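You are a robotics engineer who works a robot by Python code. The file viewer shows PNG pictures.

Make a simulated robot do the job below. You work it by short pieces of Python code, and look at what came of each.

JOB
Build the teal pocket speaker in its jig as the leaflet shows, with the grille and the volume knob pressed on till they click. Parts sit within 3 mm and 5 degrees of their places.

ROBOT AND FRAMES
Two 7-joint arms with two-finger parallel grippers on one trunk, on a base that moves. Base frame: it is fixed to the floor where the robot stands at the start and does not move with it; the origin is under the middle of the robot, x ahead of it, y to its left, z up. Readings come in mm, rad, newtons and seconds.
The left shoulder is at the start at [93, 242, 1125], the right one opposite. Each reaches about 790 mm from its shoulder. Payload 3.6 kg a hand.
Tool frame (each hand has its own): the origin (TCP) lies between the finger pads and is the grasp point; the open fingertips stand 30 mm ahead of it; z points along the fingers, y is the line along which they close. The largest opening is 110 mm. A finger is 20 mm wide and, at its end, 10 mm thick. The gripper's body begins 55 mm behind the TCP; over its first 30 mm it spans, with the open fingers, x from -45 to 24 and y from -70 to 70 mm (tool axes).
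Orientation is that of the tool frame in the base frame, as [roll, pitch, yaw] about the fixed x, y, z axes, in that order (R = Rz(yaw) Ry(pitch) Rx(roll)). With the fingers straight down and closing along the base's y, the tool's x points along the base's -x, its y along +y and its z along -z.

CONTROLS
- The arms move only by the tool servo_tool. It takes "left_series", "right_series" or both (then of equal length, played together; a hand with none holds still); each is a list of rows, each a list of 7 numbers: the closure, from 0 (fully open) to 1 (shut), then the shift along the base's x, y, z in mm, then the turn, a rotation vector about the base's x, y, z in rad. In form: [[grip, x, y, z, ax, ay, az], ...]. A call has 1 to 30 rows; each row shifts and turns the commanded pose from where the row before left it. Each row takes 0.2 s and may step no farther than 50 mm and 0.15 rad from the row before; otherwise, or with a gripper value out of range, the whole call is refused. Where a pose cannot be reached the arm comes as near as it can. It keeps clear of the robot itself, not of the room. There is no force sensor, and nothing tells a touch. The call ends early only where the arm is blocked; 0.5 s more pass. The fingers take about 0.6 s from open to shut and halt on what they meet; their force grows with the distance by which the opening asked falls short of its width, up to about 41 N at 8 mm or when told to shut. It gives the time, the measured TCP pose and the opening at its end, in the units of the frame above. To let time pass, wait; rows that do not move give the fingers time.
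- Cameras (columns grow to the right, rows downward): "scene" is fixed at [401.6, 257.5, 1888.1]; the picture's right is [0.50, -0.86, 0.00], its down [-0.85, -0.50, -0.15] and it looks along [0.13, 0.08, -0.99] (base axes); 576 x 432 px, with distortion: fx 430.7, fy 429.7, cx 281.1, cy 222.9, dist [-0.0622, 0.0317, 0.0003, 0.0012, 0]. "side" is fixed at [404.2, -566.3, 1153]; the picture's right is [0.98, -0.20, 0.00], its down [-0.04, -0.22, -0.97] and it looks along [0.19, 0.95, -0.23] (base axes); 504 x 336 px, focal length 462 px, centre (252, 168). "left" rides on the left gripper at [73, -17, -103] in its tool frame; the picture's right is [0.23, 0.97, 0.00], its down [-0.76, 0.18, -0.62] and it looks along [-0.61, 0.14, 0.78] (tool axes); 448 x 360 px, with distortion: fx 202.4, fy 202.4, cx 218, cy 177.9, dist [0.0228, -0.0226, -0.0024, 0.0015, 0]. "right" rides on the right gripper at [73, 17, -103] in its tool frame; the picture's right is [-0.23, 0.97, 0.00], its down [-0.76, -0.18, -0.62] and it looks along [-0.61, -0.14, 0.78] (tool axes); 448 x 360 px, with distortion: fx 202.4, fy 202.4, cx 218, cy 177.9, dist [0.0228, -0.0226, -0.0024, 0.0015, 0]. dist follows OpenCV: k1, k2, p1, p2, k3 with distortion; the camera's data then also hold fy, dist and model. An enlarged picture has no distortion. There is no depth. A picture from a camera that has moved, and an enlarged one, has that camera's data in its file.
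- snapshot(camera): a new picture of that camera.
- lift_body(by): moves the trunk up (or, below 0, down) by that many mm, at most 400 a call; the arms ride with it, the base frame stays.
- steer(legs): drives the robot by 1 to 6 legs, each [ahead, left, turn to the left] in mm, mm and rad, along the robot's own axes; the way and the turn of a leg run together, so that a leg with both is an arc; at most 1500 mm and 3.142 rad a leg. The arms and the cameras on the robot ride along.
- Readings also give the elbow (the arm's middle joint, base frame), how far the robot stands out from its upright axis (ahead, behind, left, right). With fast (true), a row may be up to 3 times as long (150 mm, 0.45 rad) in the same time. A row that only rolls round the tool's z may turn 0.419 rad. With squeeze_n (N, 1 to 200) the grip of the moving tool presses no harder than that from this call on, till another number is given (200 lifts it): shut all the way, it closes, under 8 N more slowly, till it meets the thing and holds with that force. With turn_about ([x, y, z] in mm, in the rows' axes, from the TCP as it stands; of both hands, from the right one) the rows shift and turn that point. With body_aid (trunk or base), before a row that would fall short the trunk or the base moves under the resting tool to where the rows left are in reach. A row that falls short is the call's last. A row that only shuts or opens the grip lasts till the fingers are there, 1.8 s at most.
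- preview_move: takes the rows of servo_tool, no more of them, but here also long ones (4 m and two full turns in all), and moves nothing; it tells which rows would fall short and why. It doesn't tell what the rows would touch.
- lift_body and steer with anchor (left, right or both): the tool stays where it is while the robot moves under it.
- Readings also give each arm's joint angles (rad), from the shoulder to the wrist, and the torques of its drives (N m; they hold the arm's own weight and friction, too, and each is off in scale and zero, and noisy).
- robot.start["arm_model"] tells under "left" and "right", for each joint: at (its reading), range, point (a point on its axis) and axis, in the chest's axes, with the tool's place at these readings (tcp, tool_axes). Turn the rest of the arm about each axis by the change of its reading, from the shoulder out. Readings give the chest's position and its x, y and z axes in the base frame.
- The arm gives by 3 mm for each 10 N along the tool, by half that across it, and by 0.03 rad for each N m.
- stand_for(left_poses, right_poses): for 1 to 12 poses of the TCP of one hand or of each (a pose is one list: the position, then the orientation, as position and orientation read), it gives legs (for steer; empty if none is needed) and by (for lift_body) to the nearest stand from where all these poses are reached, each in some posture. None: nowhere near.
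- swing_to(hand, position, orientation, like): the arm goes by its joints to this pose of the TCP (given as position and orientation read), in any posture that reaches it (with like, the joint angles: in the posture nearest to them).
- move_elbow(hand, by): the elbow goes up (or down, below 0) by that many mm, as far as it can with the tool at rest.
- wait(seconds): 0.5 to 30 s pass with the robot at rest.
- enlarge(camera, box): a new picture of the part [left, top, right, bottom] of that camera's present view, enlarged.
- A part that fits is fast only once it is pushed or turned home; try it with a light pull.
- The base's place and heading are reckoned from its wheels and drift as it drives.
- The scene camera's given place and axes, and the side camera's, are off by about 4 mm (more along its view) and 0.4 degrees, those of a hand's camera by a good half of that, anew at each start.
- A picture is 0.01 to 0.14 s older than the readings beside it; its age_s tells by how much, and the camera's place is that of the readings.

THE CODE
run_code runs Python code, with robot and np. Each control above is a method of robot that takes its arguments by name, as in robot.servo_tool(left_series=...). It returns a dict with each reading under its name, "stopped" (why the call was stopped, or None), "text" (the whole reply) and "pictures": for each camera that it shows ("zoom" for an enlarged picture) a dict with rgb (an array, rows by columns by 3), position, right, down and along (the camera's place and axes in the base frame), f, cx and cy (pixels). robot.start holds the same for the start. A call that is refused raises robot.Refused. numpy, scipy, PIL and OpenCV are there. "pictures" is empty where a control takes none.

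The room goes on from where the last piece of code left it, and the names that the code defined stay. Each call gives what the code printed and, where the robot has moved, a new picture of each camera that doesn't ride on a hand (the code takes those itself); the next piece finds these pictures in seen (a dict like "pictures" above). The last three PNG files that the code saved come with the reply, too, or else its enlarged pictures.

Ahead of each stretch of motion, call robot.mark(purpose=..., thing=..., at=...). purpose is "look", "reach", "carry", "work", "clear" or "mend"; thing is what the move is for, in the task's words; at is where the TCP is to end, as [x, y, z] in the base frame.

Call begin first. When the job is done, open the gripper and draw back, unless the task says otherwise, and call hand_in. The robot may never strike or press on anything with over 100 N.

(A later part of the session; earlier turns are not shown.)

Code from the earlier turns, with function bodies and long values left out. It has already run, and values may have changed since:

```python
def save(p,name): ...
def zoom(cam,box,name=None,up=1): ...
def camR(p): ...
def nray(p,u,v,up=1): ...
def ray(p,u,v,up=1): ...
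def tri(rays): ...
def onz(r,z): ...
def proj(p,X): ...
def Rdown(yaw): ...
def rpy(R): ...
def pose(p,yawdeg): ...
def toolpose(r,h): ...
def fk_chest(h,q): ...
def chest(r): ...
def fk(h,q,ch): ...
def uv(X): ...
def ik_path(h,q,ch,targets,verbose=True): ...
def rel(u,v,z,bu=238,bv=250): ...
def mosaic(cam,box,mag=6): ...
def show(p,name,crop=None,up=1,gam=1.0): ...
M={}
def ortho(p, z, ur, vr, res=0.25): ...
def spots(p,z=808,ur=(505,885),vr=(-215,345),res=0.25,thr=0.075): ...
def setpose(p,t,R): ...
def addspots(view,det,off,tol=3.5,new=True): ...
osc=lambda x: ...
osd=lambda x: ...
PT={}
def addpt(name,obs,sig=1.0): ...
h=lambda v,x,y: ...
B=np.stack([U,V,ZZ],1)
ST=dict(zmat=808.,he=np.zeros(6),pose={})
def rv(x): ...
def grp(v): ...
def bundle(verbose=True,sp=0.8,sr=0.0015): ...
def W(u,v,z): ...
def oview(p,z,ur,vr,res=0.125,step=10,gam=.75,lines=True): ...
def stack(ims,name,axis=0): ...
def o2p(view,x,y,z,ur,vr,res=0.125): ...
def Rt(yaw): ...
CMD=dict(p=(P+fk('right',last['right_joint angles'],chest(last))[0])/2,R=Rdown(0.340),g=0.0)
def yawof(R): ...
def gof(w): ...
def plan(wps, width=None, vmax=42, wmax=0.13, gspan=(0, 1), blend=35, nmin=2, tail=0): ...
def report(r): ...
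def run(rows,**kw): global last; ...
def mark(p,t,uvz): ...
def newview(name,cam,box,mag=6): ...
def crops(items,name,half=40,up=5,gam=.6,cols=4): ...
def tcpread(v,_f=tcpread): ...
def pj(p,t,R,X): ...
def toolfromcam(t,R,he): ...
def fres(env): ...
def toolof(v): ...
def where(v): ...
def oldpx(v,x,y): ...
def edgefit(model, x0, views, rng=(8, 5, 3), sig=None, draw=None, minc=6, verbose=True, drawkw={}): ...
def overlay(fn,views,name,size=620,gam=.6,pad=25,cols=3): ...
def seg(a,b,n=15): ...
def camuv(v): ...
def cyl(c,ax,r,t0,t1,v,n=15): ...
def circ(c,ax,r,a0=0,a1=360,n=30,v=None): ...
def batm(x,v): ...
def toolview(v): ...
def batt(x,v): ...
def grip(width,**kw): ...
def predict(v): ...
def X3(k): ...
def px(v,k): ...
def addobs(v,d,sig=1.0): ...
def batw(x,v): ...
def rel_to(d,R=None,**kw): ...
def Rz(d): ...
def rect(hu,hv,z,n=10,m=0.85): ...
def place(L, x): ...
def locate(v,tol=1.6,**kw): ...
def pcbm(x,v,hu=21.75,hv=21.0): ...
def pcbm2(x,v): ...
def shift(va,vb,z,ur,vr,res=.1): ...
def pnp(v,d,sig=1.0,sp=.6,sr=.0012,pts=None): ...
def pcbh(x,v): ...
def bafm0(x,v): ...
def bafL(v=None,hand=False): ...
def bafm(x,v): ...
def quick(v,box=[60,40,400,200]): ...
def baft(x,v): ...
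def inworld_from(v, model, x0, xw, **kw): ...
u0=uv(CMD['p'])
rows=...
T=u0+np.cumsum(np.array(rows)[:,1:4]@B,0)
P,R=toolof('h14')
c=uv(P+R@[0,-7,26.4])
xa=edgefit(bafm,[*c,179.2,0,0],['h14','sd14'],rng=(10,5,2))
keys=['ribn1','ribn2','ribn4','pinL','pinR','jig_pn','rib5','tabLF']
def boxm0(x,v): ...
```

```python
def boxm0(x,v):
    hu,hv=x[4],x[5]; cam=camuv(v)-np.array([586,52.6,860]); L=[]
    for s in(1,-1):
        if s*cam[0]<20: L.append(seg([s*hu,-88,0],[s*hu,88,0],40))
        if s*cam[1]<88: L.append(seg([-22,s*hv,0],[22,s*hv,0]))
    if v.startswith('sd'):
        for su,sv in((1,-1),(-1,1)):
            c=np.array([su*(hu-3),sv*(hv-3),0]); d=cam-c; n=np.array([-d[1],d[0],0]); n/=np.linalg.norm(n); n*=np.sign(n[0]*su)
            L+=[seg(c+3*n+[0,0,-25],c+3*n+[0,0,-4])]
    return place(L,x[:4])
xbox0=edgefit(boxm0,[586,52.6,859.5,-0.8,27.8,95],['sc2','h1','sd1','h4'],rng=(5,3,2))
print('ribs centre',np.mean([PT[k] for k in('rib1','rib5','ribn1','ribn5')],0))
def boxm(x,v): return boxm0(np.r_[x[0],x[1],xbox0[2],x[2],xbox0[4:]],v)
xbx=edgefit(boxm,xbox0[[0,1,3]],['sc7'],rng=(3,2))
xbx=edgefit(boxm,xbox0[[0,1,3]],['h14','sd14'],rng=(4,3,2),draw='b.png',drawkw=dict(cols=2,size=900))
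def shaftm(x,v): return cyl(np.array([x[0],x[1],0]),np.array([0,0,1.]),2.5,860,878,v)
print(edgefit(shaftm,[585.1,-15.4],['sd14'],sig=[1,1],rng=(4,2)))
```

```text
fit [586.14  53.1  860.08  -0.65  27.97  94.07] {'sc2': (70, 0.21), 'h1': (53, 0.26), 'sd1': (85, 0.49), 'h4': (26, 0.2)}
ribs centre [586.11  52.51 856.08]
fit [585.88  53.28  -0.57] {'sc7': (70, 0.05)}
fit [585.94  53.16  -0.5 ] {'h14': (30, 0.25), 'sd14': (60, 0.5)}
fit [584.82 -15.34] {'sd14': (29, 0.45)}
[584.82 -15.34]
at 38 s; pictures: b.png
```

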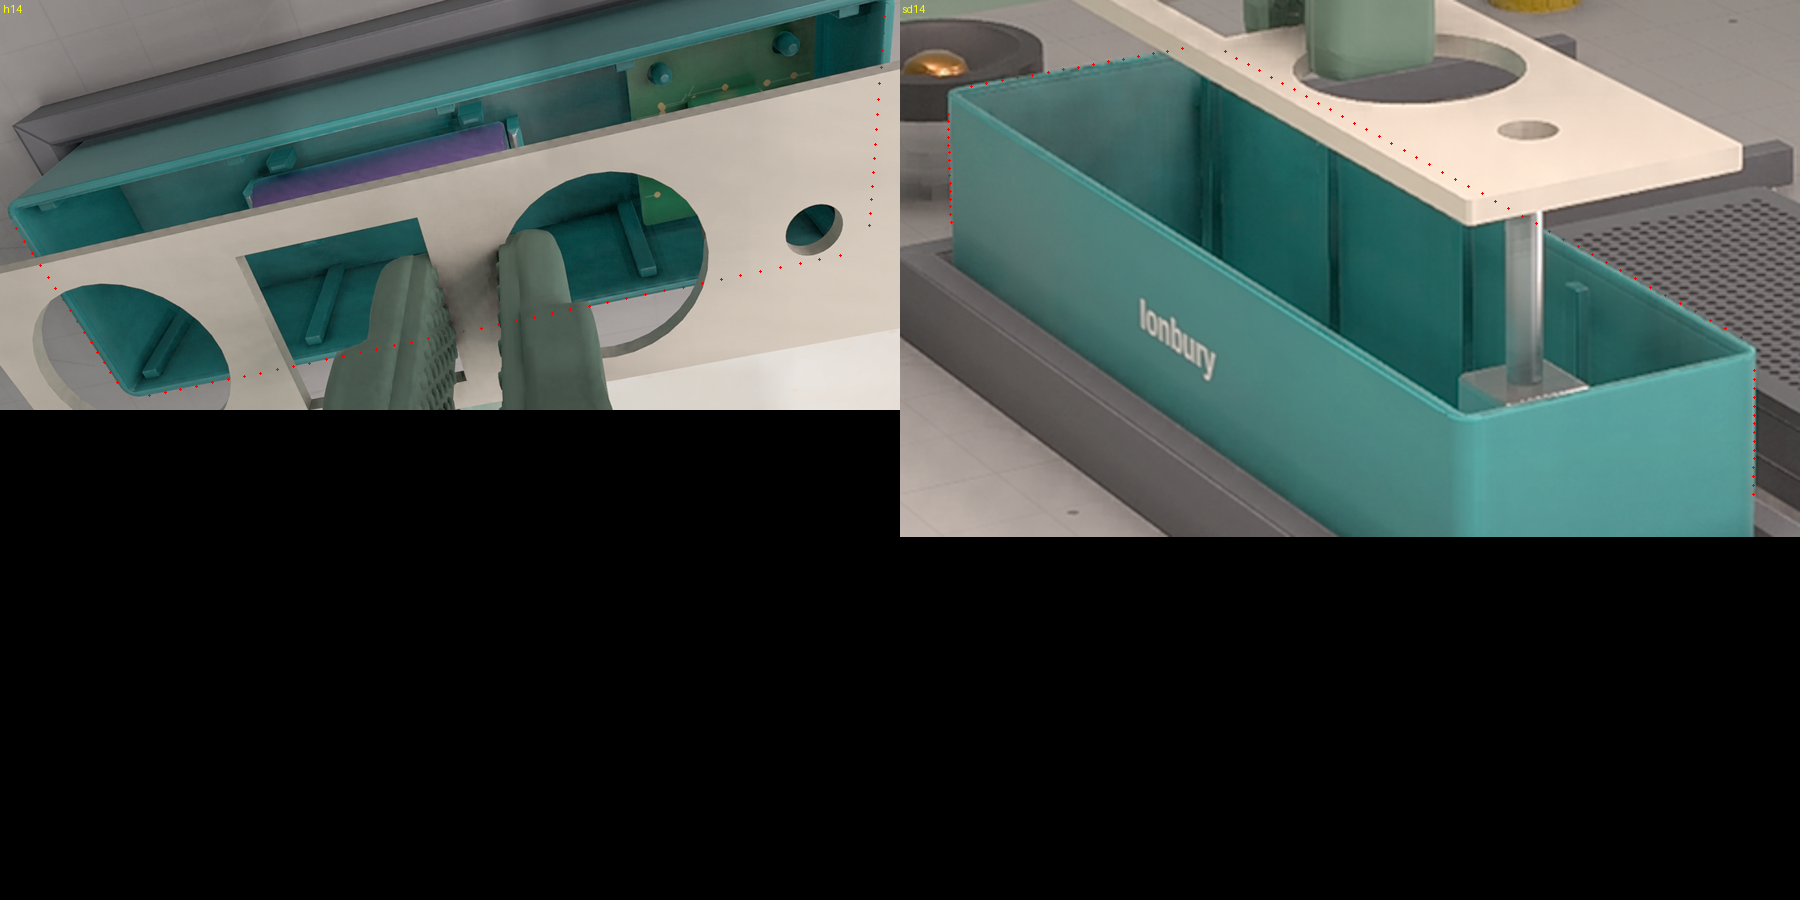

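```python
u0=uv(CMD['p'])
run(plan([(tuple(u0+[0.6,1.6,-3]),Rt(-180.5)),(tuple(u0+[0.6,1.6,-27.6]),None)],vmax=9,blend=2))
newview('h15','right',[30,20,430,220]); newview('sd15','side',[195,195,290,260]); locate('h15',tol=2.2)
keys=['ribn1','ribn2','ribn4','jig_pn']
crops([('h15',*px('h15',k)) for k in keys],'c.png',half=30,up=4,cols=4)
show(M['h15'],'a.png',gam=.6,up=.65); show(M['sd15'],'b.png',up=2.2)
```

```text
t=39.3 stop=None cmd [586.3  46.8 892.4] yaw 179.5 | read-cmd [-0.41  0.15  1.1 ] fk-cmd [-1.33  0.5   1.52] rot(deg) [-0.09 -0.23 -0.08] w 11.4
   q [1.735, 0.99, -1.703, 2.379, -2.262, 1.777, 0.848] tau [9.62, 1.48, 6.53, 0.29, 0.0, -0.1, -0.03] chest [187.1, 345.1, 1131.3]
spots 4 4
at 39 s; pictures: scene, side, c.png, a.png, b.png
```

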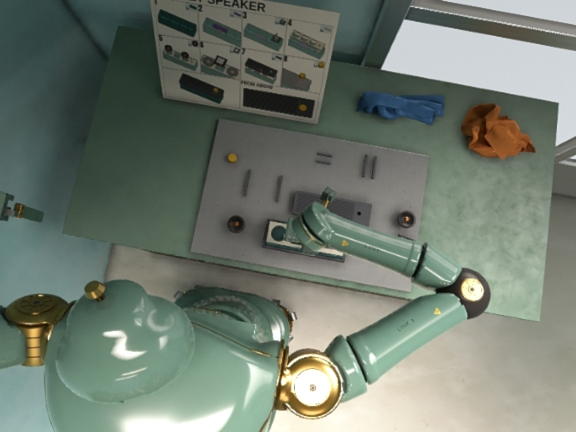

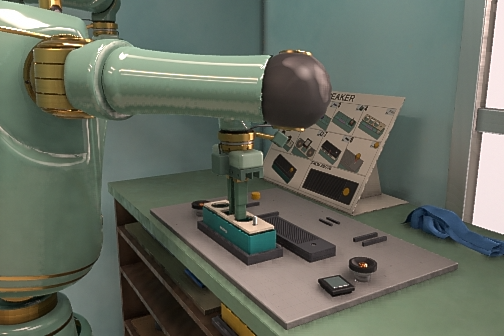

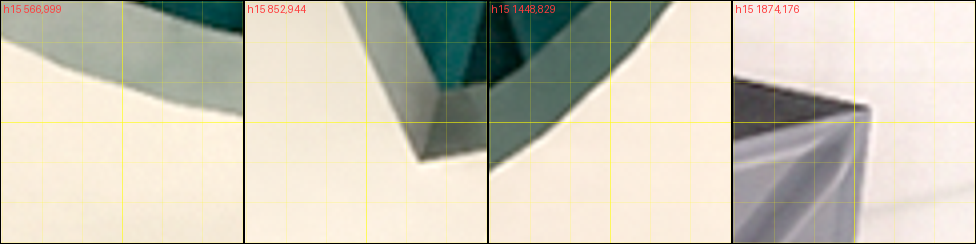

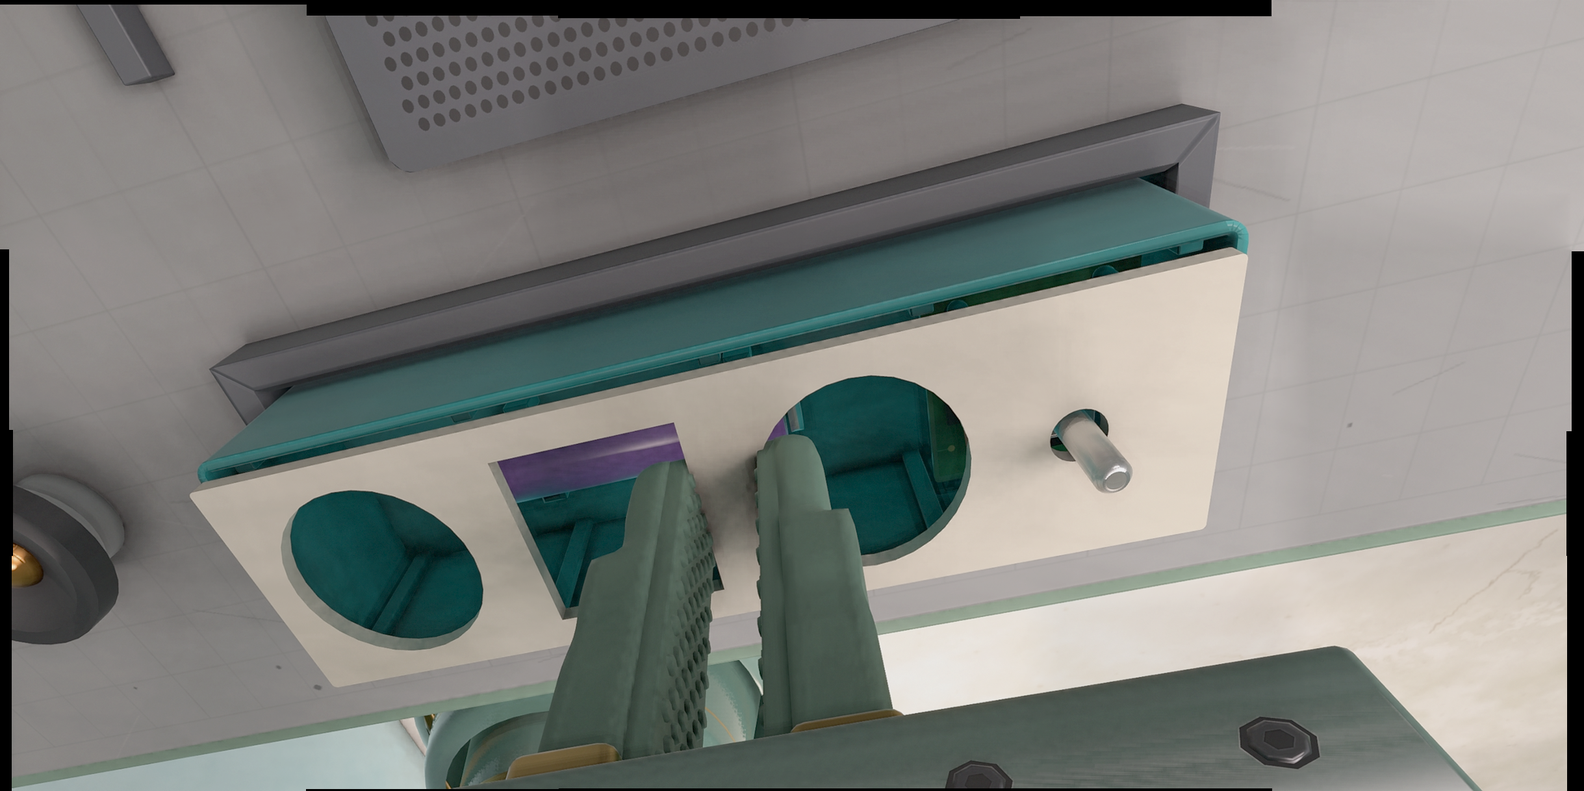

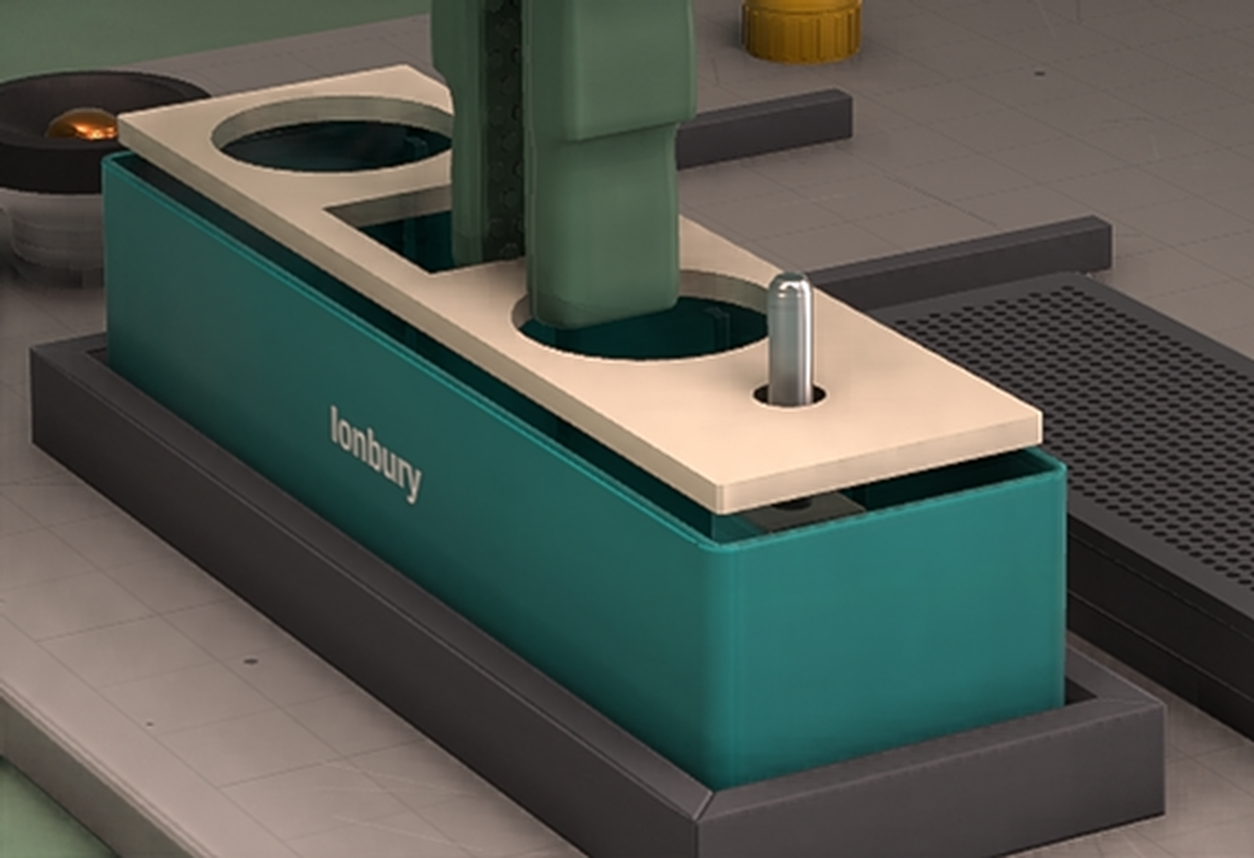

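```python
bundle(False,sp=.5); where('h15'); print(ST['he'],ST['zmat'],ST['det']['tcp h15'],np.abs(ST['det']['h15']).max())
P,R=toolof('h15'); c=uv(P+R@[0,-5.8,26.2])
xa=edgefit(bafm,[*c,179.3,-.1,-.4],['h15','sd15'],rng=(6,3,2))
xa1=edgefit(bafm,xa,['h15'],rng=(3,2))
print('small hole',place([np.array([[0,68,-4.]])],xa)[0])
print('shaft top',uv(tri([ray(M['h15'],1116/.65,480/.65),ray(M['sd15'],792/2.2,276/2.2)])[0]))
stack([oview(M['h15'],860.0,(600,620),(-50,155),res=.125),oview(M['h14'],860.0,(600,620),(-50,155),res=.125),oview(M['sc7'],860.0,(552,620),(-50,155),res=.125)],'a.png')
print(place([np.array([[25.19,92.17,0],[-25.19,92.17,0],[25.19,-92.17,0],[-25.19,-92.17,0]])],xa)[0])
```

```text
h15 TCP [585.31  47.37 893.31] tip [585.43  47.31 863.31] yaw 179.4 true-cmd [-0.99  0.57  0.91] rot(deg) [-0.11 -0.23 -0.1 ]
[-1.39  1.64  0.78 -0.3   0.99  1.75] 812.0015278312258 [-0.07  0.16 -0.07  0.51  0.13  0.4 ] 0.08776670316808577
fit [585.71  53.13 867.09 179.23  -0.16  -0.34] {'h15': (194, 0.56), 'sd15': (178, 0.25)}
fit [585.6   53.07 866.89 179.18  -0.07  -0.35] {'h15': (194, 0.33)}
small hole [[584.81 -14.87 863.28]]
shaft top [585.04 -15.05 883.98]
[[559.28 -38.69 867.19]
 [609.65 -39.37 867.49]
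 [561.76 145.63 866.69]
 [612.13 144.95 866.99]]
at 39 s; pictures: a.png
```

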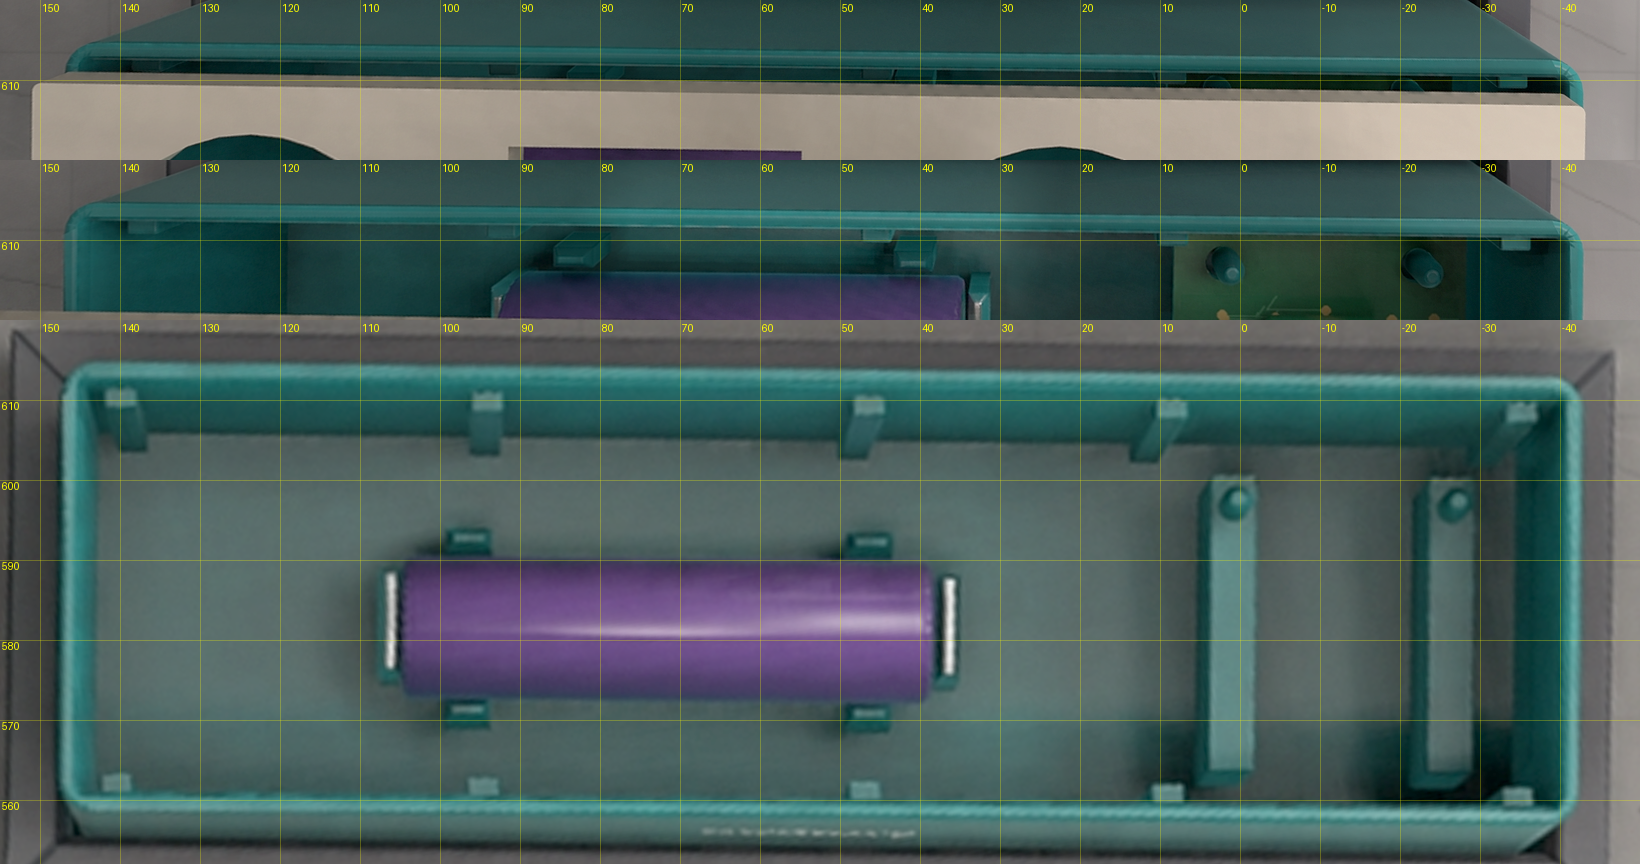

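```python
u0=uv(CMD['p'])
run(plan([(tuple(u0+[0.2,-0.7,-1]),Rt(-180.3)),(tuple(u0+[0.2,-0.7,-7.0]),None)],vmax=3.5,blend=.8))
newview('h16','right',[30,20,430,220]); newview('sd16','side',[195,195,290,260]); locate('h16',tol=2.2)
bundle(False,sp=.5); where('h16')
P,R=toolof('h16'); c=uv(P+R@[0,-5.8,26.2])
xa=edgefit(bafm,[*c,179.3,-.1,-.4],['h16','sd16'],rng=(6,3,2))
show(M['h16'],'a.png',gam=.6,up=.65); show(M['sd16'],'b.png',up=2.2)
```

```text
t=40.5 stop=None cmd [586.5  46.1 885.4] yaw 179.7 | read-cmd [-1.05  0.79  1.4 ] fk-cmd [-1.57  0.94  1.34] rot(deg) [-0.15 -0.06  0.07] w 11.3
   q [1.719, 0.988, -1.714, 2.372, -2.276, 1.763, 0.845] tau [8.86, 0.15, 5.66, -0.05, -0.07, -0.17, -0.13] chest [186.9, 345.1, 1131.4]
spots 4 4
h16 TCP [585.34  47.14 886.38] tip [585.38  47.07 856.38] yaw 179.8 true-cmd [-1.16  1.04  0.98] rot(deg) [-0.13 -0.08  0.1 ]
fit [585.58  52.83 860.11 179.54   0.11  -0.06] {'h16': (194, 0.45), 'sd16': (176, 0.02)}
at 41 s; pictures: scene, side, a.png, b.png
```

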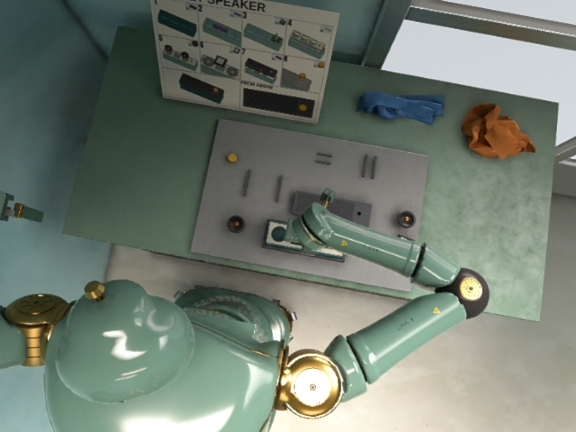

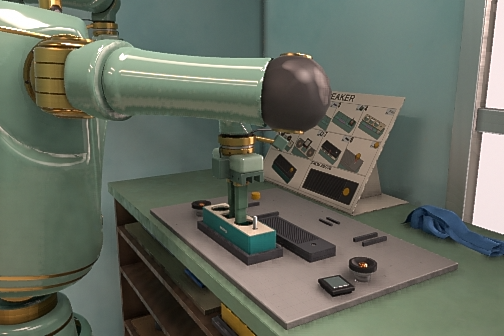

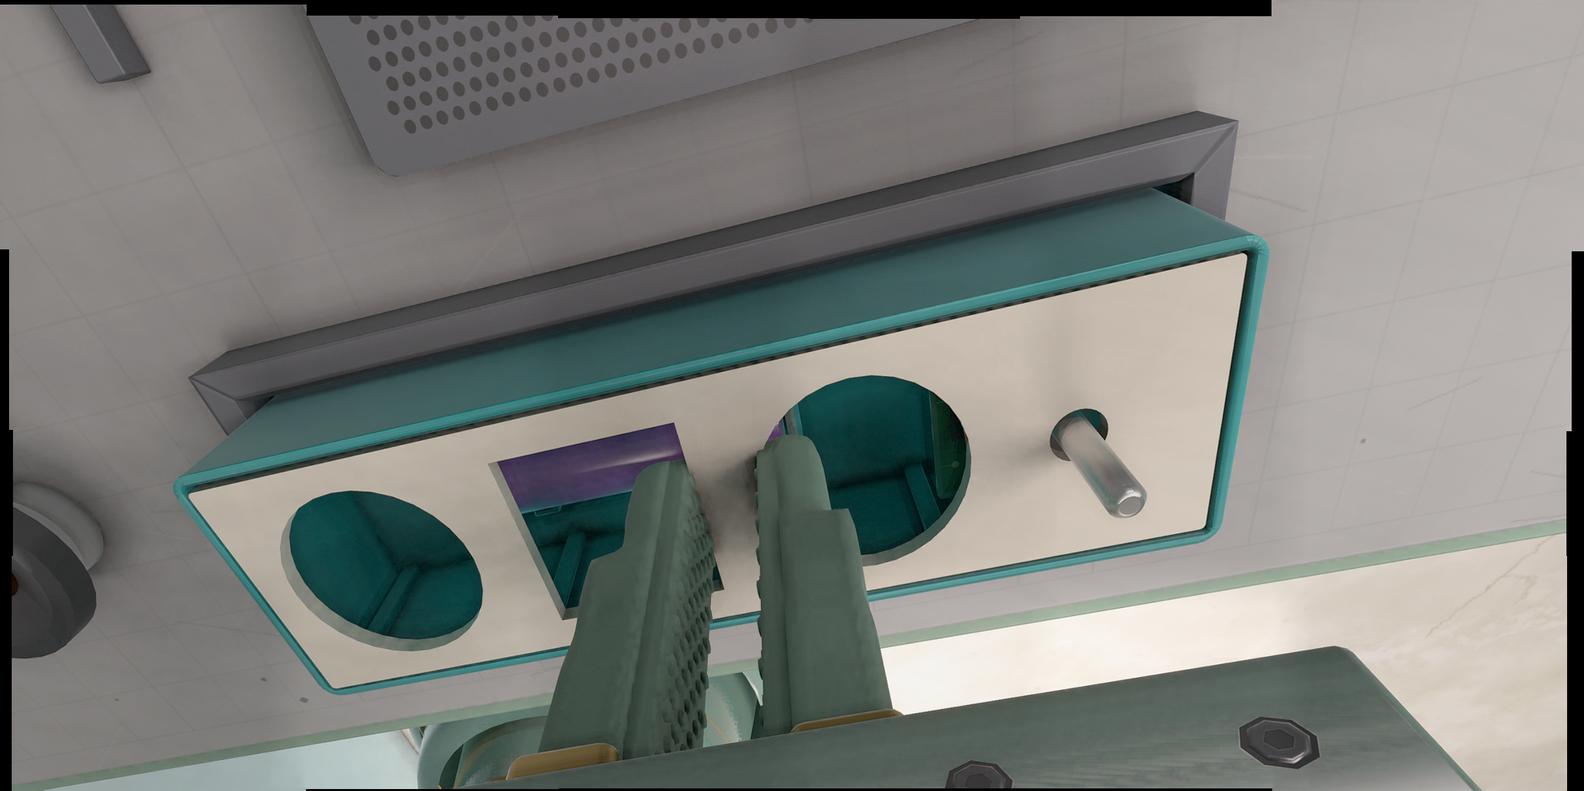

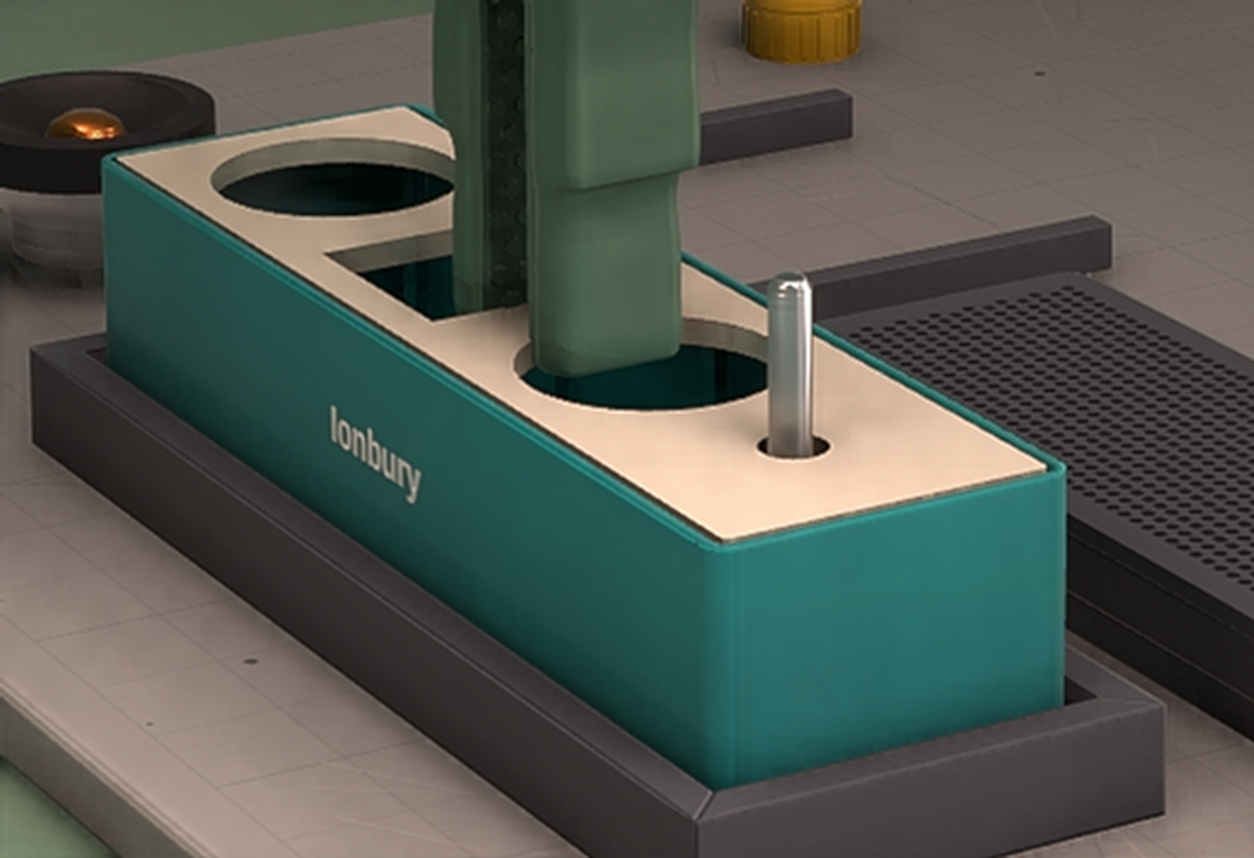

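```python
mark('clear','baffle',(585.8,46,915))
grip(22)
EZ=np.array([0,0,1.])
def drvm0(x,v):
    c=np.array([x[0],x[1],x[2]]); r,t=x[3],x[4]
    L=[circ(c,EZ,r,95,265,v=v)]
    if v.startswith('sc'): L+=[circ(c-t*EZ,EZ,r,-75,75,v=v)]
    else: L+=[circ(c-t*EZ,EZ,r,-85,85,v=v)]+(cyl(c,EZ,r,-t+1,-1,v,6) if v.startswith('sd') else [])
    return L
c0=uv(tri([ray(M['sc2'],310,690),ray(M['h1'],1248,347)])[0]); print(c0)
xdL=edgefit(drvm0,[c0[0],c0[1],838,22.5,8],['sc2','h1','sd1'],rng=(8,4,2))
c1=uv(tri([ray(M['sc_drv'],337.5,140),ray(M['sd1'],1308,495)])[0]); print(c1)
xdR=edgefit(drvm0,[c1[0],c1[1],838,22.5,8],['sc_drv','h1','sd1'],rng=(8,4,2),draw='a.png',drawkw=dict(size=450))
stack([oview(M[k],823,(585,650),(-222,-157),res=.125) for k in('sc_drv','h1')],'b.png',1)
show(M['sd1'],'c.png',crop=(1020,440,1420,720),up=3,gam=.6)
```

```text
t=41.1 stop=None cmd [586.5  46.1 885.4] yaw 179.7 | read-cmd [-0.7   0.88  0.9 ] fk-cmd [-1.04  0.89  0.62] rot(deg) [-0.21  0.    0.07] w 22.3
   q [1.719, 0.986, -1.716, 2.37, -2.278, 1.763, 0.845] tau [9.11, 0.99, 6.77, 0.39, 0.03, -0.1, -0.15] chest [187.0, 345.0, 1131.3]
[594.77 228.04 836.03]
fit [594.81 228.19 839.98  21.89   7.86] {'sc2': (52, 0.24), 'h1': (58, 0.23), 'sd1': (60, 0.01)}
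[ 678.99 -186.96  840.17]
fit [ 679.07 -186.92  839.92   21.88    7.91] {'sc_drv': (58, 0.22), 'h1': (60, 0.22), 'sd1': (72, 0.03)}
at 41 s; pictures: scene, side, a.png, b.png, c.png
```

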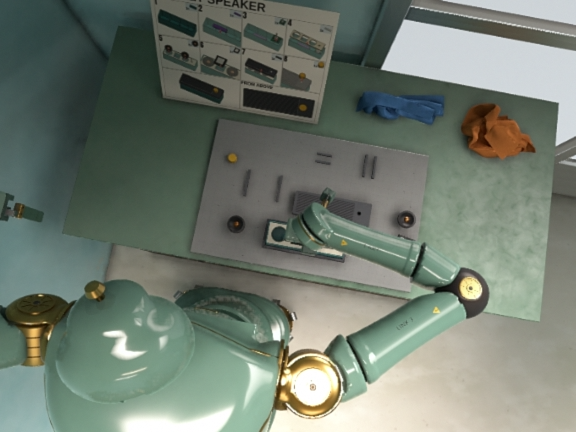

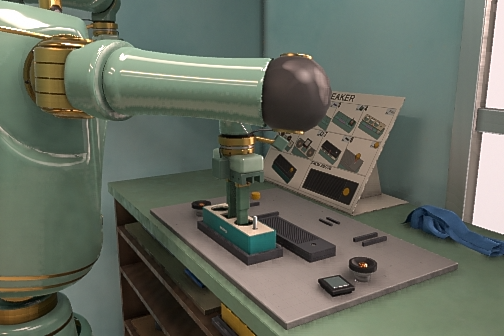

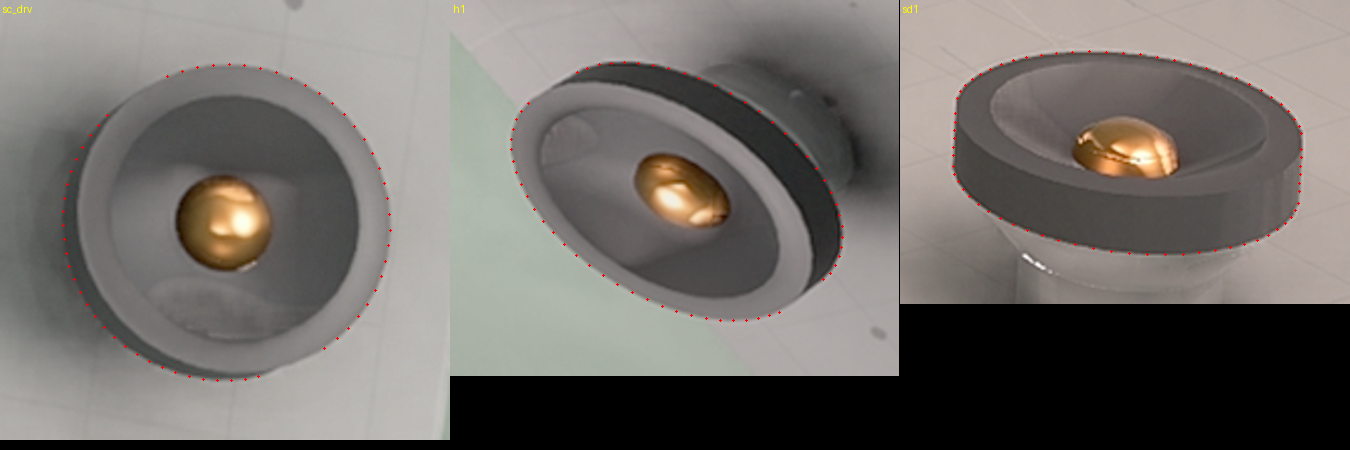

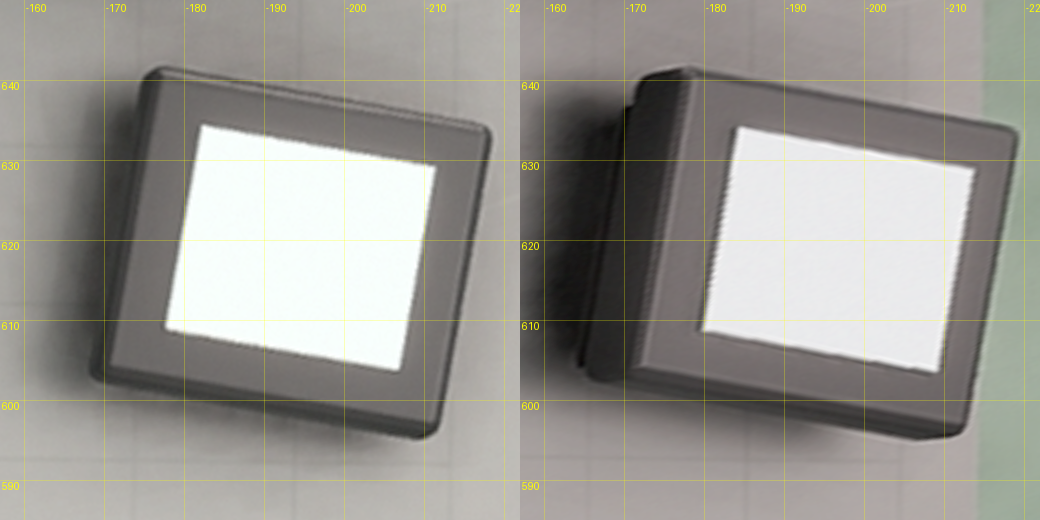

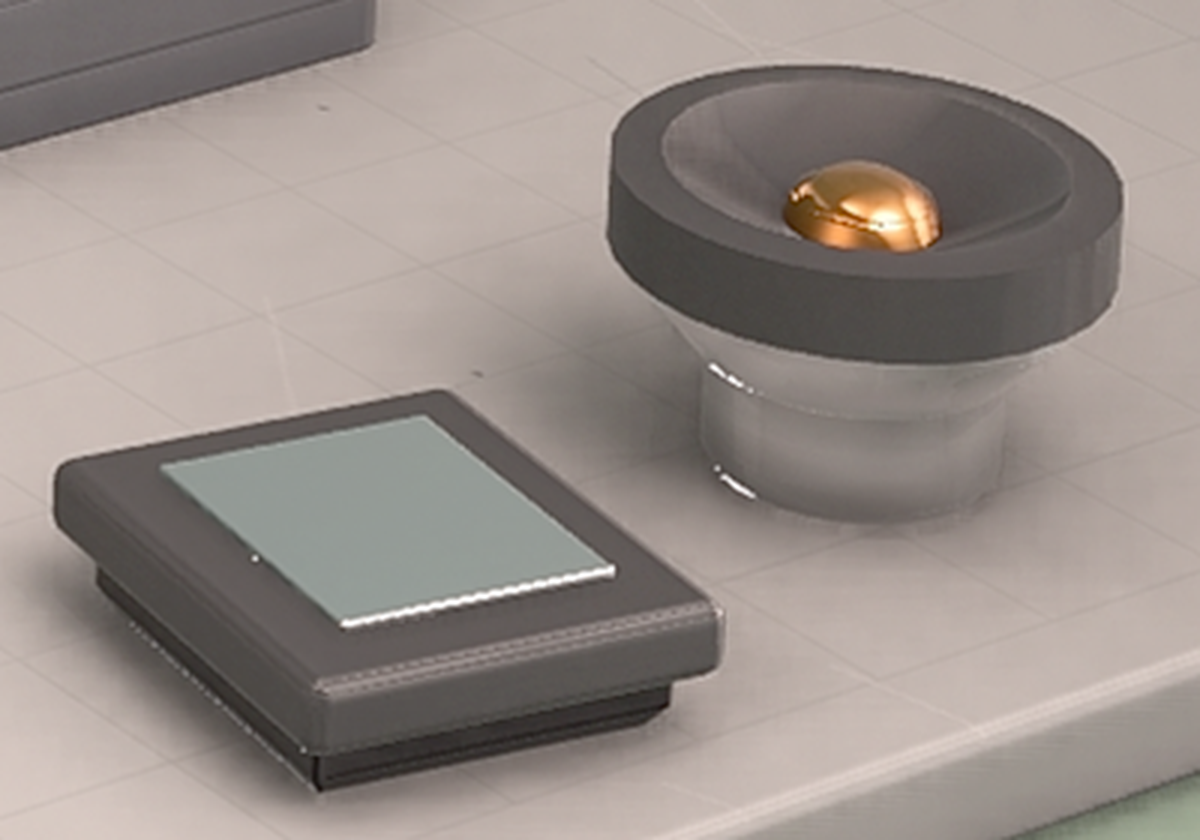

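```python
u0=uv(CMD['p'])
mark('reach','left driver',(594.8,228.2,863.4))
run(plan([((u0[0],u0[1],915),None),((595.8,227.5,915),None),((595.8,227.5,862.8),None)],blend=18,vmax=36,width=60,gspan=(.25,.6),tail=1))
newview('h17','right',[100,40,340,210]); predict('h17')
DRV=[21.89,7.88]
def drvh(x,v):
    c=np.array(x[:3]); ax=EZ if len(x)<5 else rv(np.radians([x[3],x[4],0]))@EZ
    if v[0]=='h': return [circ(c,ax,DRV[0],*a,n=16,v=v) for a in((-55,55),(150,225))]+[circ(c,ax,17.6,-50,50,n=10,v=v)][:0]
    return [circ(c,ax,DRV[0],95,265,v=v),circ(c-DRV[1]*ax,ax,DRV[0],-85,85,v=v)]
x=edgefit(drvh,xdL[:3],['h17'],rng=(10,5,2),sig=[3,3,.7],draw='a.png'); P,R=toolof('h17'); print('centre - tip',x-uv(P+30*R[:,2])); where('h17')
show(M['h17'],'b.png',gam=.6,up=.6)
```

```text
t=43.5 stop=None cmd [595.8 227.5 862.8] yaw 179.7 | read-cmd [-1.03 -0.32 -1.  ] fk-cmd [-1.01  0.04  0.13] rot(deg) [-0.15 -0.11 -0.1 ] w 59.4
   q [1.651, 0.333, -1.696, 2.059, -2.313, 1.789, 1.18] tau [12.29, 0.55, 7.46, 0.74, 0.02, -0.08, -0.06] chest [187.7, 345.0, 1129.4]
fit [594.88 228.19 839.62] {'h17': (25, 0.25)}
centre - tip [-0.19  0.85  7.57]
h17 TCP [595.02 227.4  862.05] tip [595.07 227.34 832.05] yaw 179.68 true-cmd [-0.78 -0.1  -0.75] rot(deg) [-0.1  -0.1  -0.02]
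at 44 s; pictures: scene, side, a.png, b.png
```

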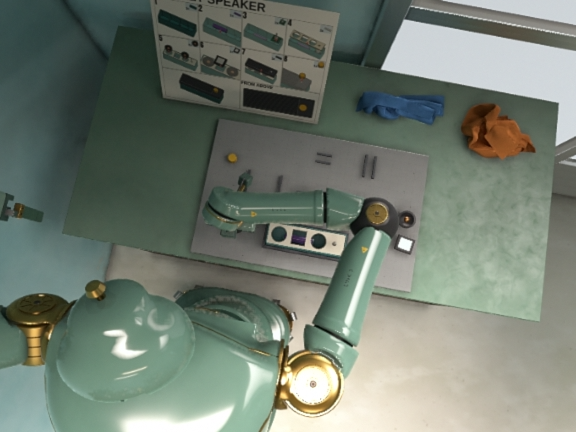

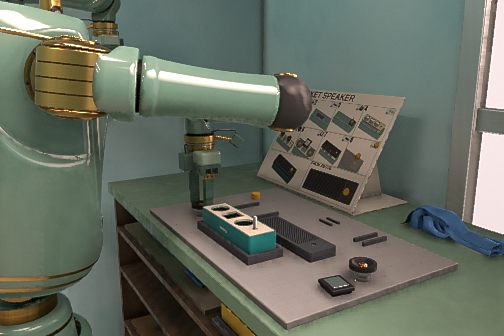

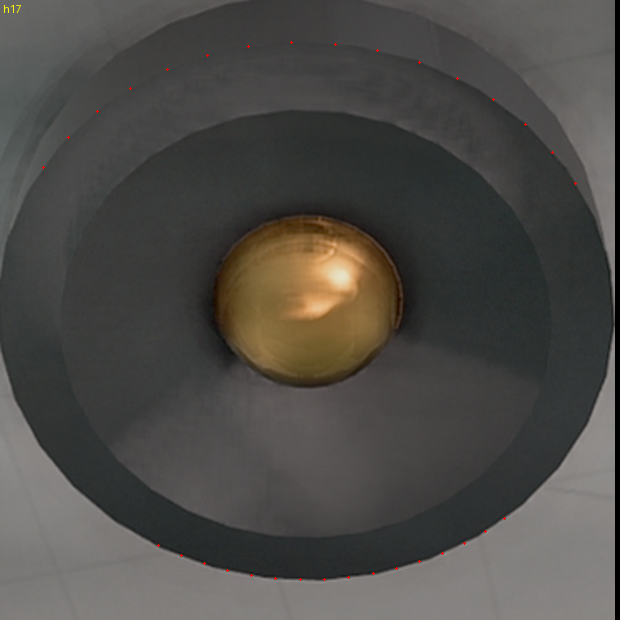

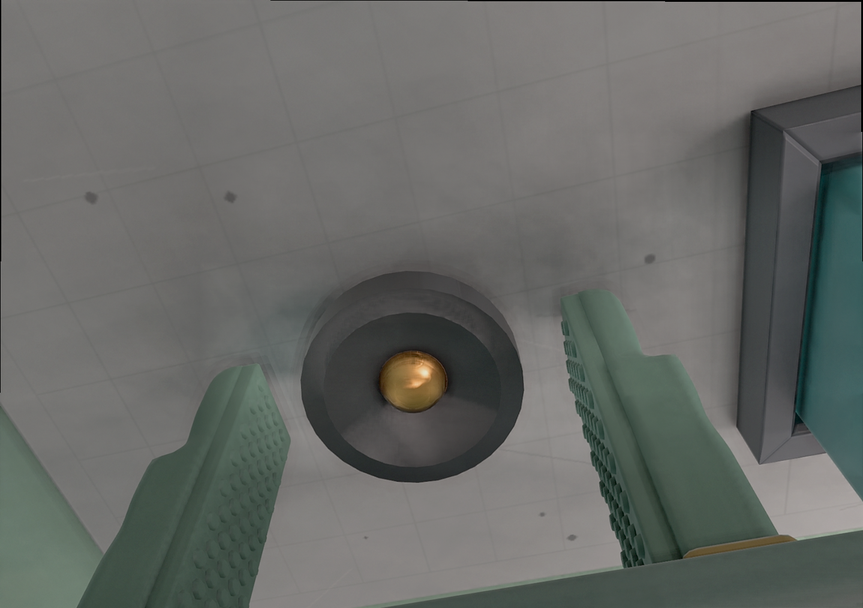

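```python
newview('sc17','scene',[258,205,354,277]); newview('sd17','side',[195,195,290,260])
def bafholes(x,v): return place(bafL()[4:],x)
xs=edgefit(bafholes,[585.7,52.6,860.1,179.5,0,0],['sc17','sd17'],rng=(4,2),sig=[5,5,5,5,1,1])
HOL=place([np.array([[0,-66,0.],[0,30,0],[0,-18.04,0],[0,68,0]])],xs)[0]; print(HOL)
d=W(-0.1,0.7,0.9)
run([[gof(52),*map(float,d),0,0,0],[1,0,0,0,0,0,0]],squeeze_n=20)
mark('carry','left driver',(HOL[0][0],HOL[0][1],891.3))
u0=uv(CMD['p'])
run(plan([((u0[0],u0[1],932),None),((HOL[0][0]+.9,HOL[0][1]-.5,932),None),((HOL[0][0]+.9,HOL[0][1]-.5,901),None)],blend=16,vmax=30,tail=1))
newview('h18','right',[100,20,400,220]); predict('h18'); newview('sd18','side',[180,180,264,236])
show(M['h18'],'a.png',gam=.6,up=.6); show(M['sd18'],'b.png',up=2,gam=.7)
```

```text
fit [585.55  52.92 860.02 179.56  -0.01   0.13] {'sc17': (116, 0.22), 'sd17': (109, 0.07)}
[[586.06 118.91 860.01]
 [585.32  22.92 860.03]
 [585.69  70.96 860.02]
 [585.03 -15.08 860.04]]
t=44.8 stop=None cmd [595.7 228.2 863.7] yaw 179.7 | read-cmd [-0.35  0.58 -0.3 ] fk-cmd [-1.1   0.08  0.11] rot(deg) [-0.15  0.   -0.1 ] w 42.6
   q [1.653, 0.33, -1.695, 2.058, -2.311, 1.791, 1.182] tau [12.7, -0.36, 7.12, 0.04, 0.04, -0.1, -0.09] chest [187.7, 345.0, 1129.4]
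t=47.1 stop=None cmd [586.96 118.41 901.  ] yaw 179.7 | read-cmd [-1.04  0.56  0.  ] fk-cmd [-1.52  0.47  0.33] rot(deg) [-0.15  0.   -0.1 ] w 42.6
   q [1.74, 0.721, -1.665, 2.32, -2.244, 1.819, 1.03] tau [11.43, -0.16, 6.72, 0.51, 0.06, 0.02, -0.06] chest [187.7, 345.0, 1129.4]
at 47 s; pictures: scene, side, a.png, b.png
```

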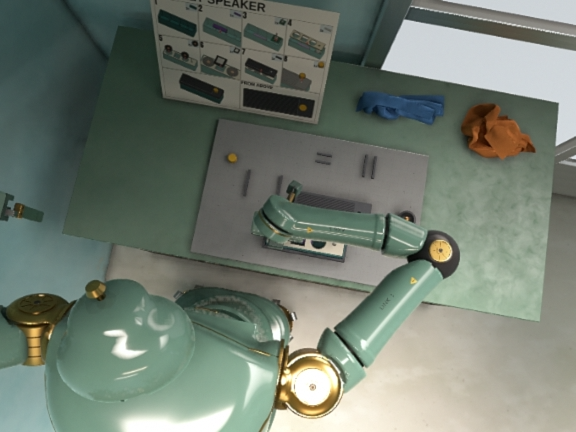

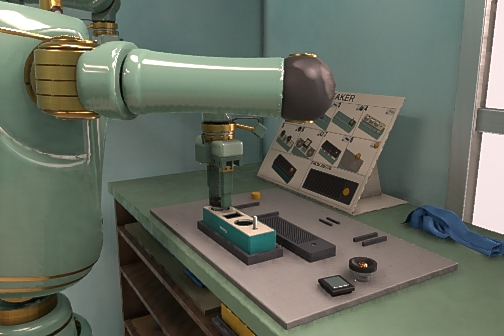

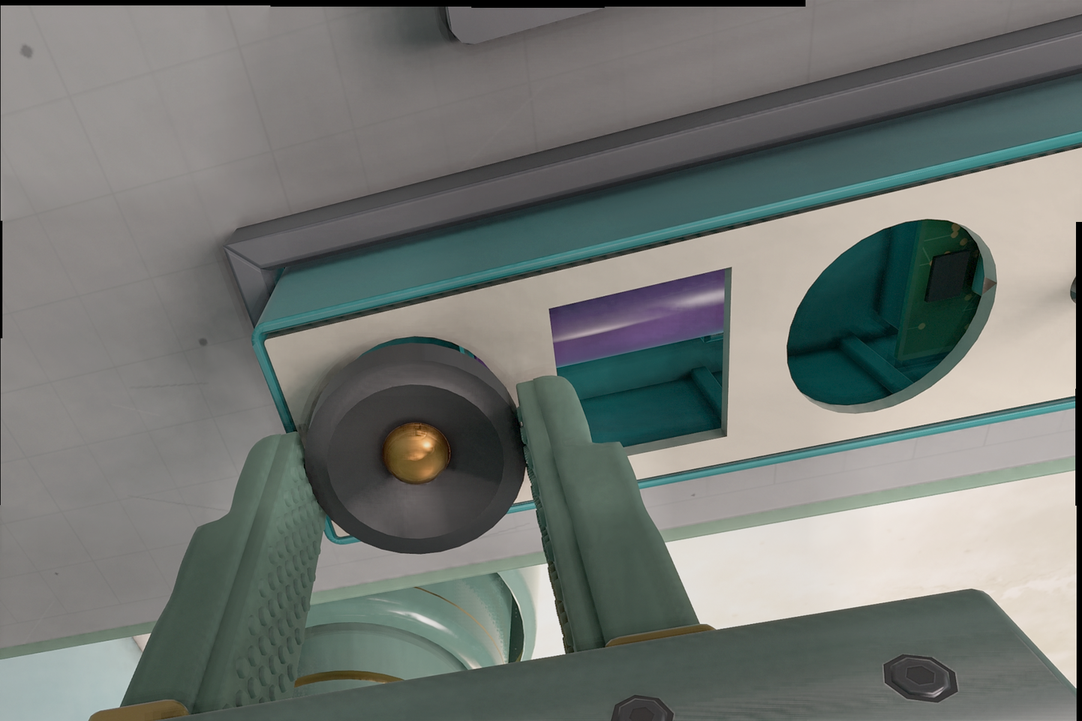

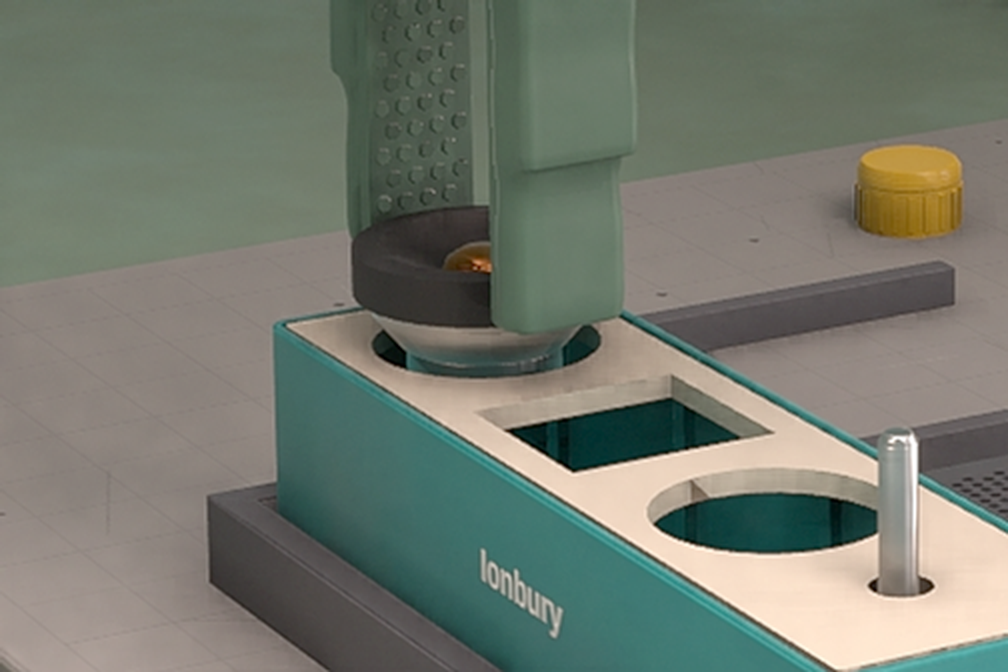

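```python
def camfit(v,model,rng=(8,4,2),sp=.6,sr=1.2,**kw):
    # refine a hand view's pose on fixed edges: fit a rigid motion of the model, move the camera by its inverse
    predict(v); t0,R0=M[v]['position'].copy(),camR(M[v]); c=uv(t0)
    def mm(x,vv): return [(np.asarray(l)-c)@rv(x[3:]/1000).T+c+x[:3] for l in model(vv)]
    x=edgefit(mm,np.zeros(6),[v],rng=rng,sig=[sp/2]*3+[sr/2]*3,**kw)
    Ri=B@rv(x[3:]/1000).T@B.T; setpose(M[v],t0-Ri@(B@x[:3]),Ri@R0); where(v)
def fixedbaf(v): 
    L=bafL(); return place([L[4],L[5]]+L[7:]+[L[1]],xs)
camfit('h18',fixedbaf)
def drvh(x,v):
    c=np.array(x[:3]); ax=EZ if len(x)<5 else rv(np.radians([x[3],x[4],0]))@EZ
    if v[0]=='h': return [circ(c,ax,DRV[0],-50,50,n=16,v=v),circ(c,ax,DRV[0],140,235,n=16,v=v),circ(c,ax,17.2,-70,70,n=16,v=v)]
    return [circ(c,ax,DRV[0],180,265,n=14,v=v),circ(c-DRV[1]*ax,ax,DRV[0],-85,-5,n=14,v=v),circ(c,ax,DRV[0],95,180,n=14,v=v),circ(c-DRV[1]*ax,ax,DRV[0],5,85,n=14,v=v)]
P,R=toolof('h18'); c=uv(P+R@[0,0,23.3])
x=edgefit(drvh,[*c,0,0],['h18','sd18'],rng=(6,4,2),sig=[3,3,2,1,1],draw='a.png',drawkw=dict(size=500)); print('hole - driver',HOL[0]+[0,0,7.88]-x[:3])
```

```text
fit [ 0.12 -0.02  0.01 -0.06 -0.06 -0.4 ] {'h18': (96, 0.44)}
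h18 TCP [585.8  119.44 900.95] tip [585.82 119.39 870.95] yaw 179.66 true-cmd [-1.16  1.03 -0.05] rot(deg) [-0.11 -0.04 -0.04]
fit [585.88 119.42 877.3   -0.03   0.16] {'h18': (36, 0.22), 'sd18': (32, 0.04)}
hole - driver [ 0.19 -0.51 -9.41]
at 47 s; pictures: a.png
```

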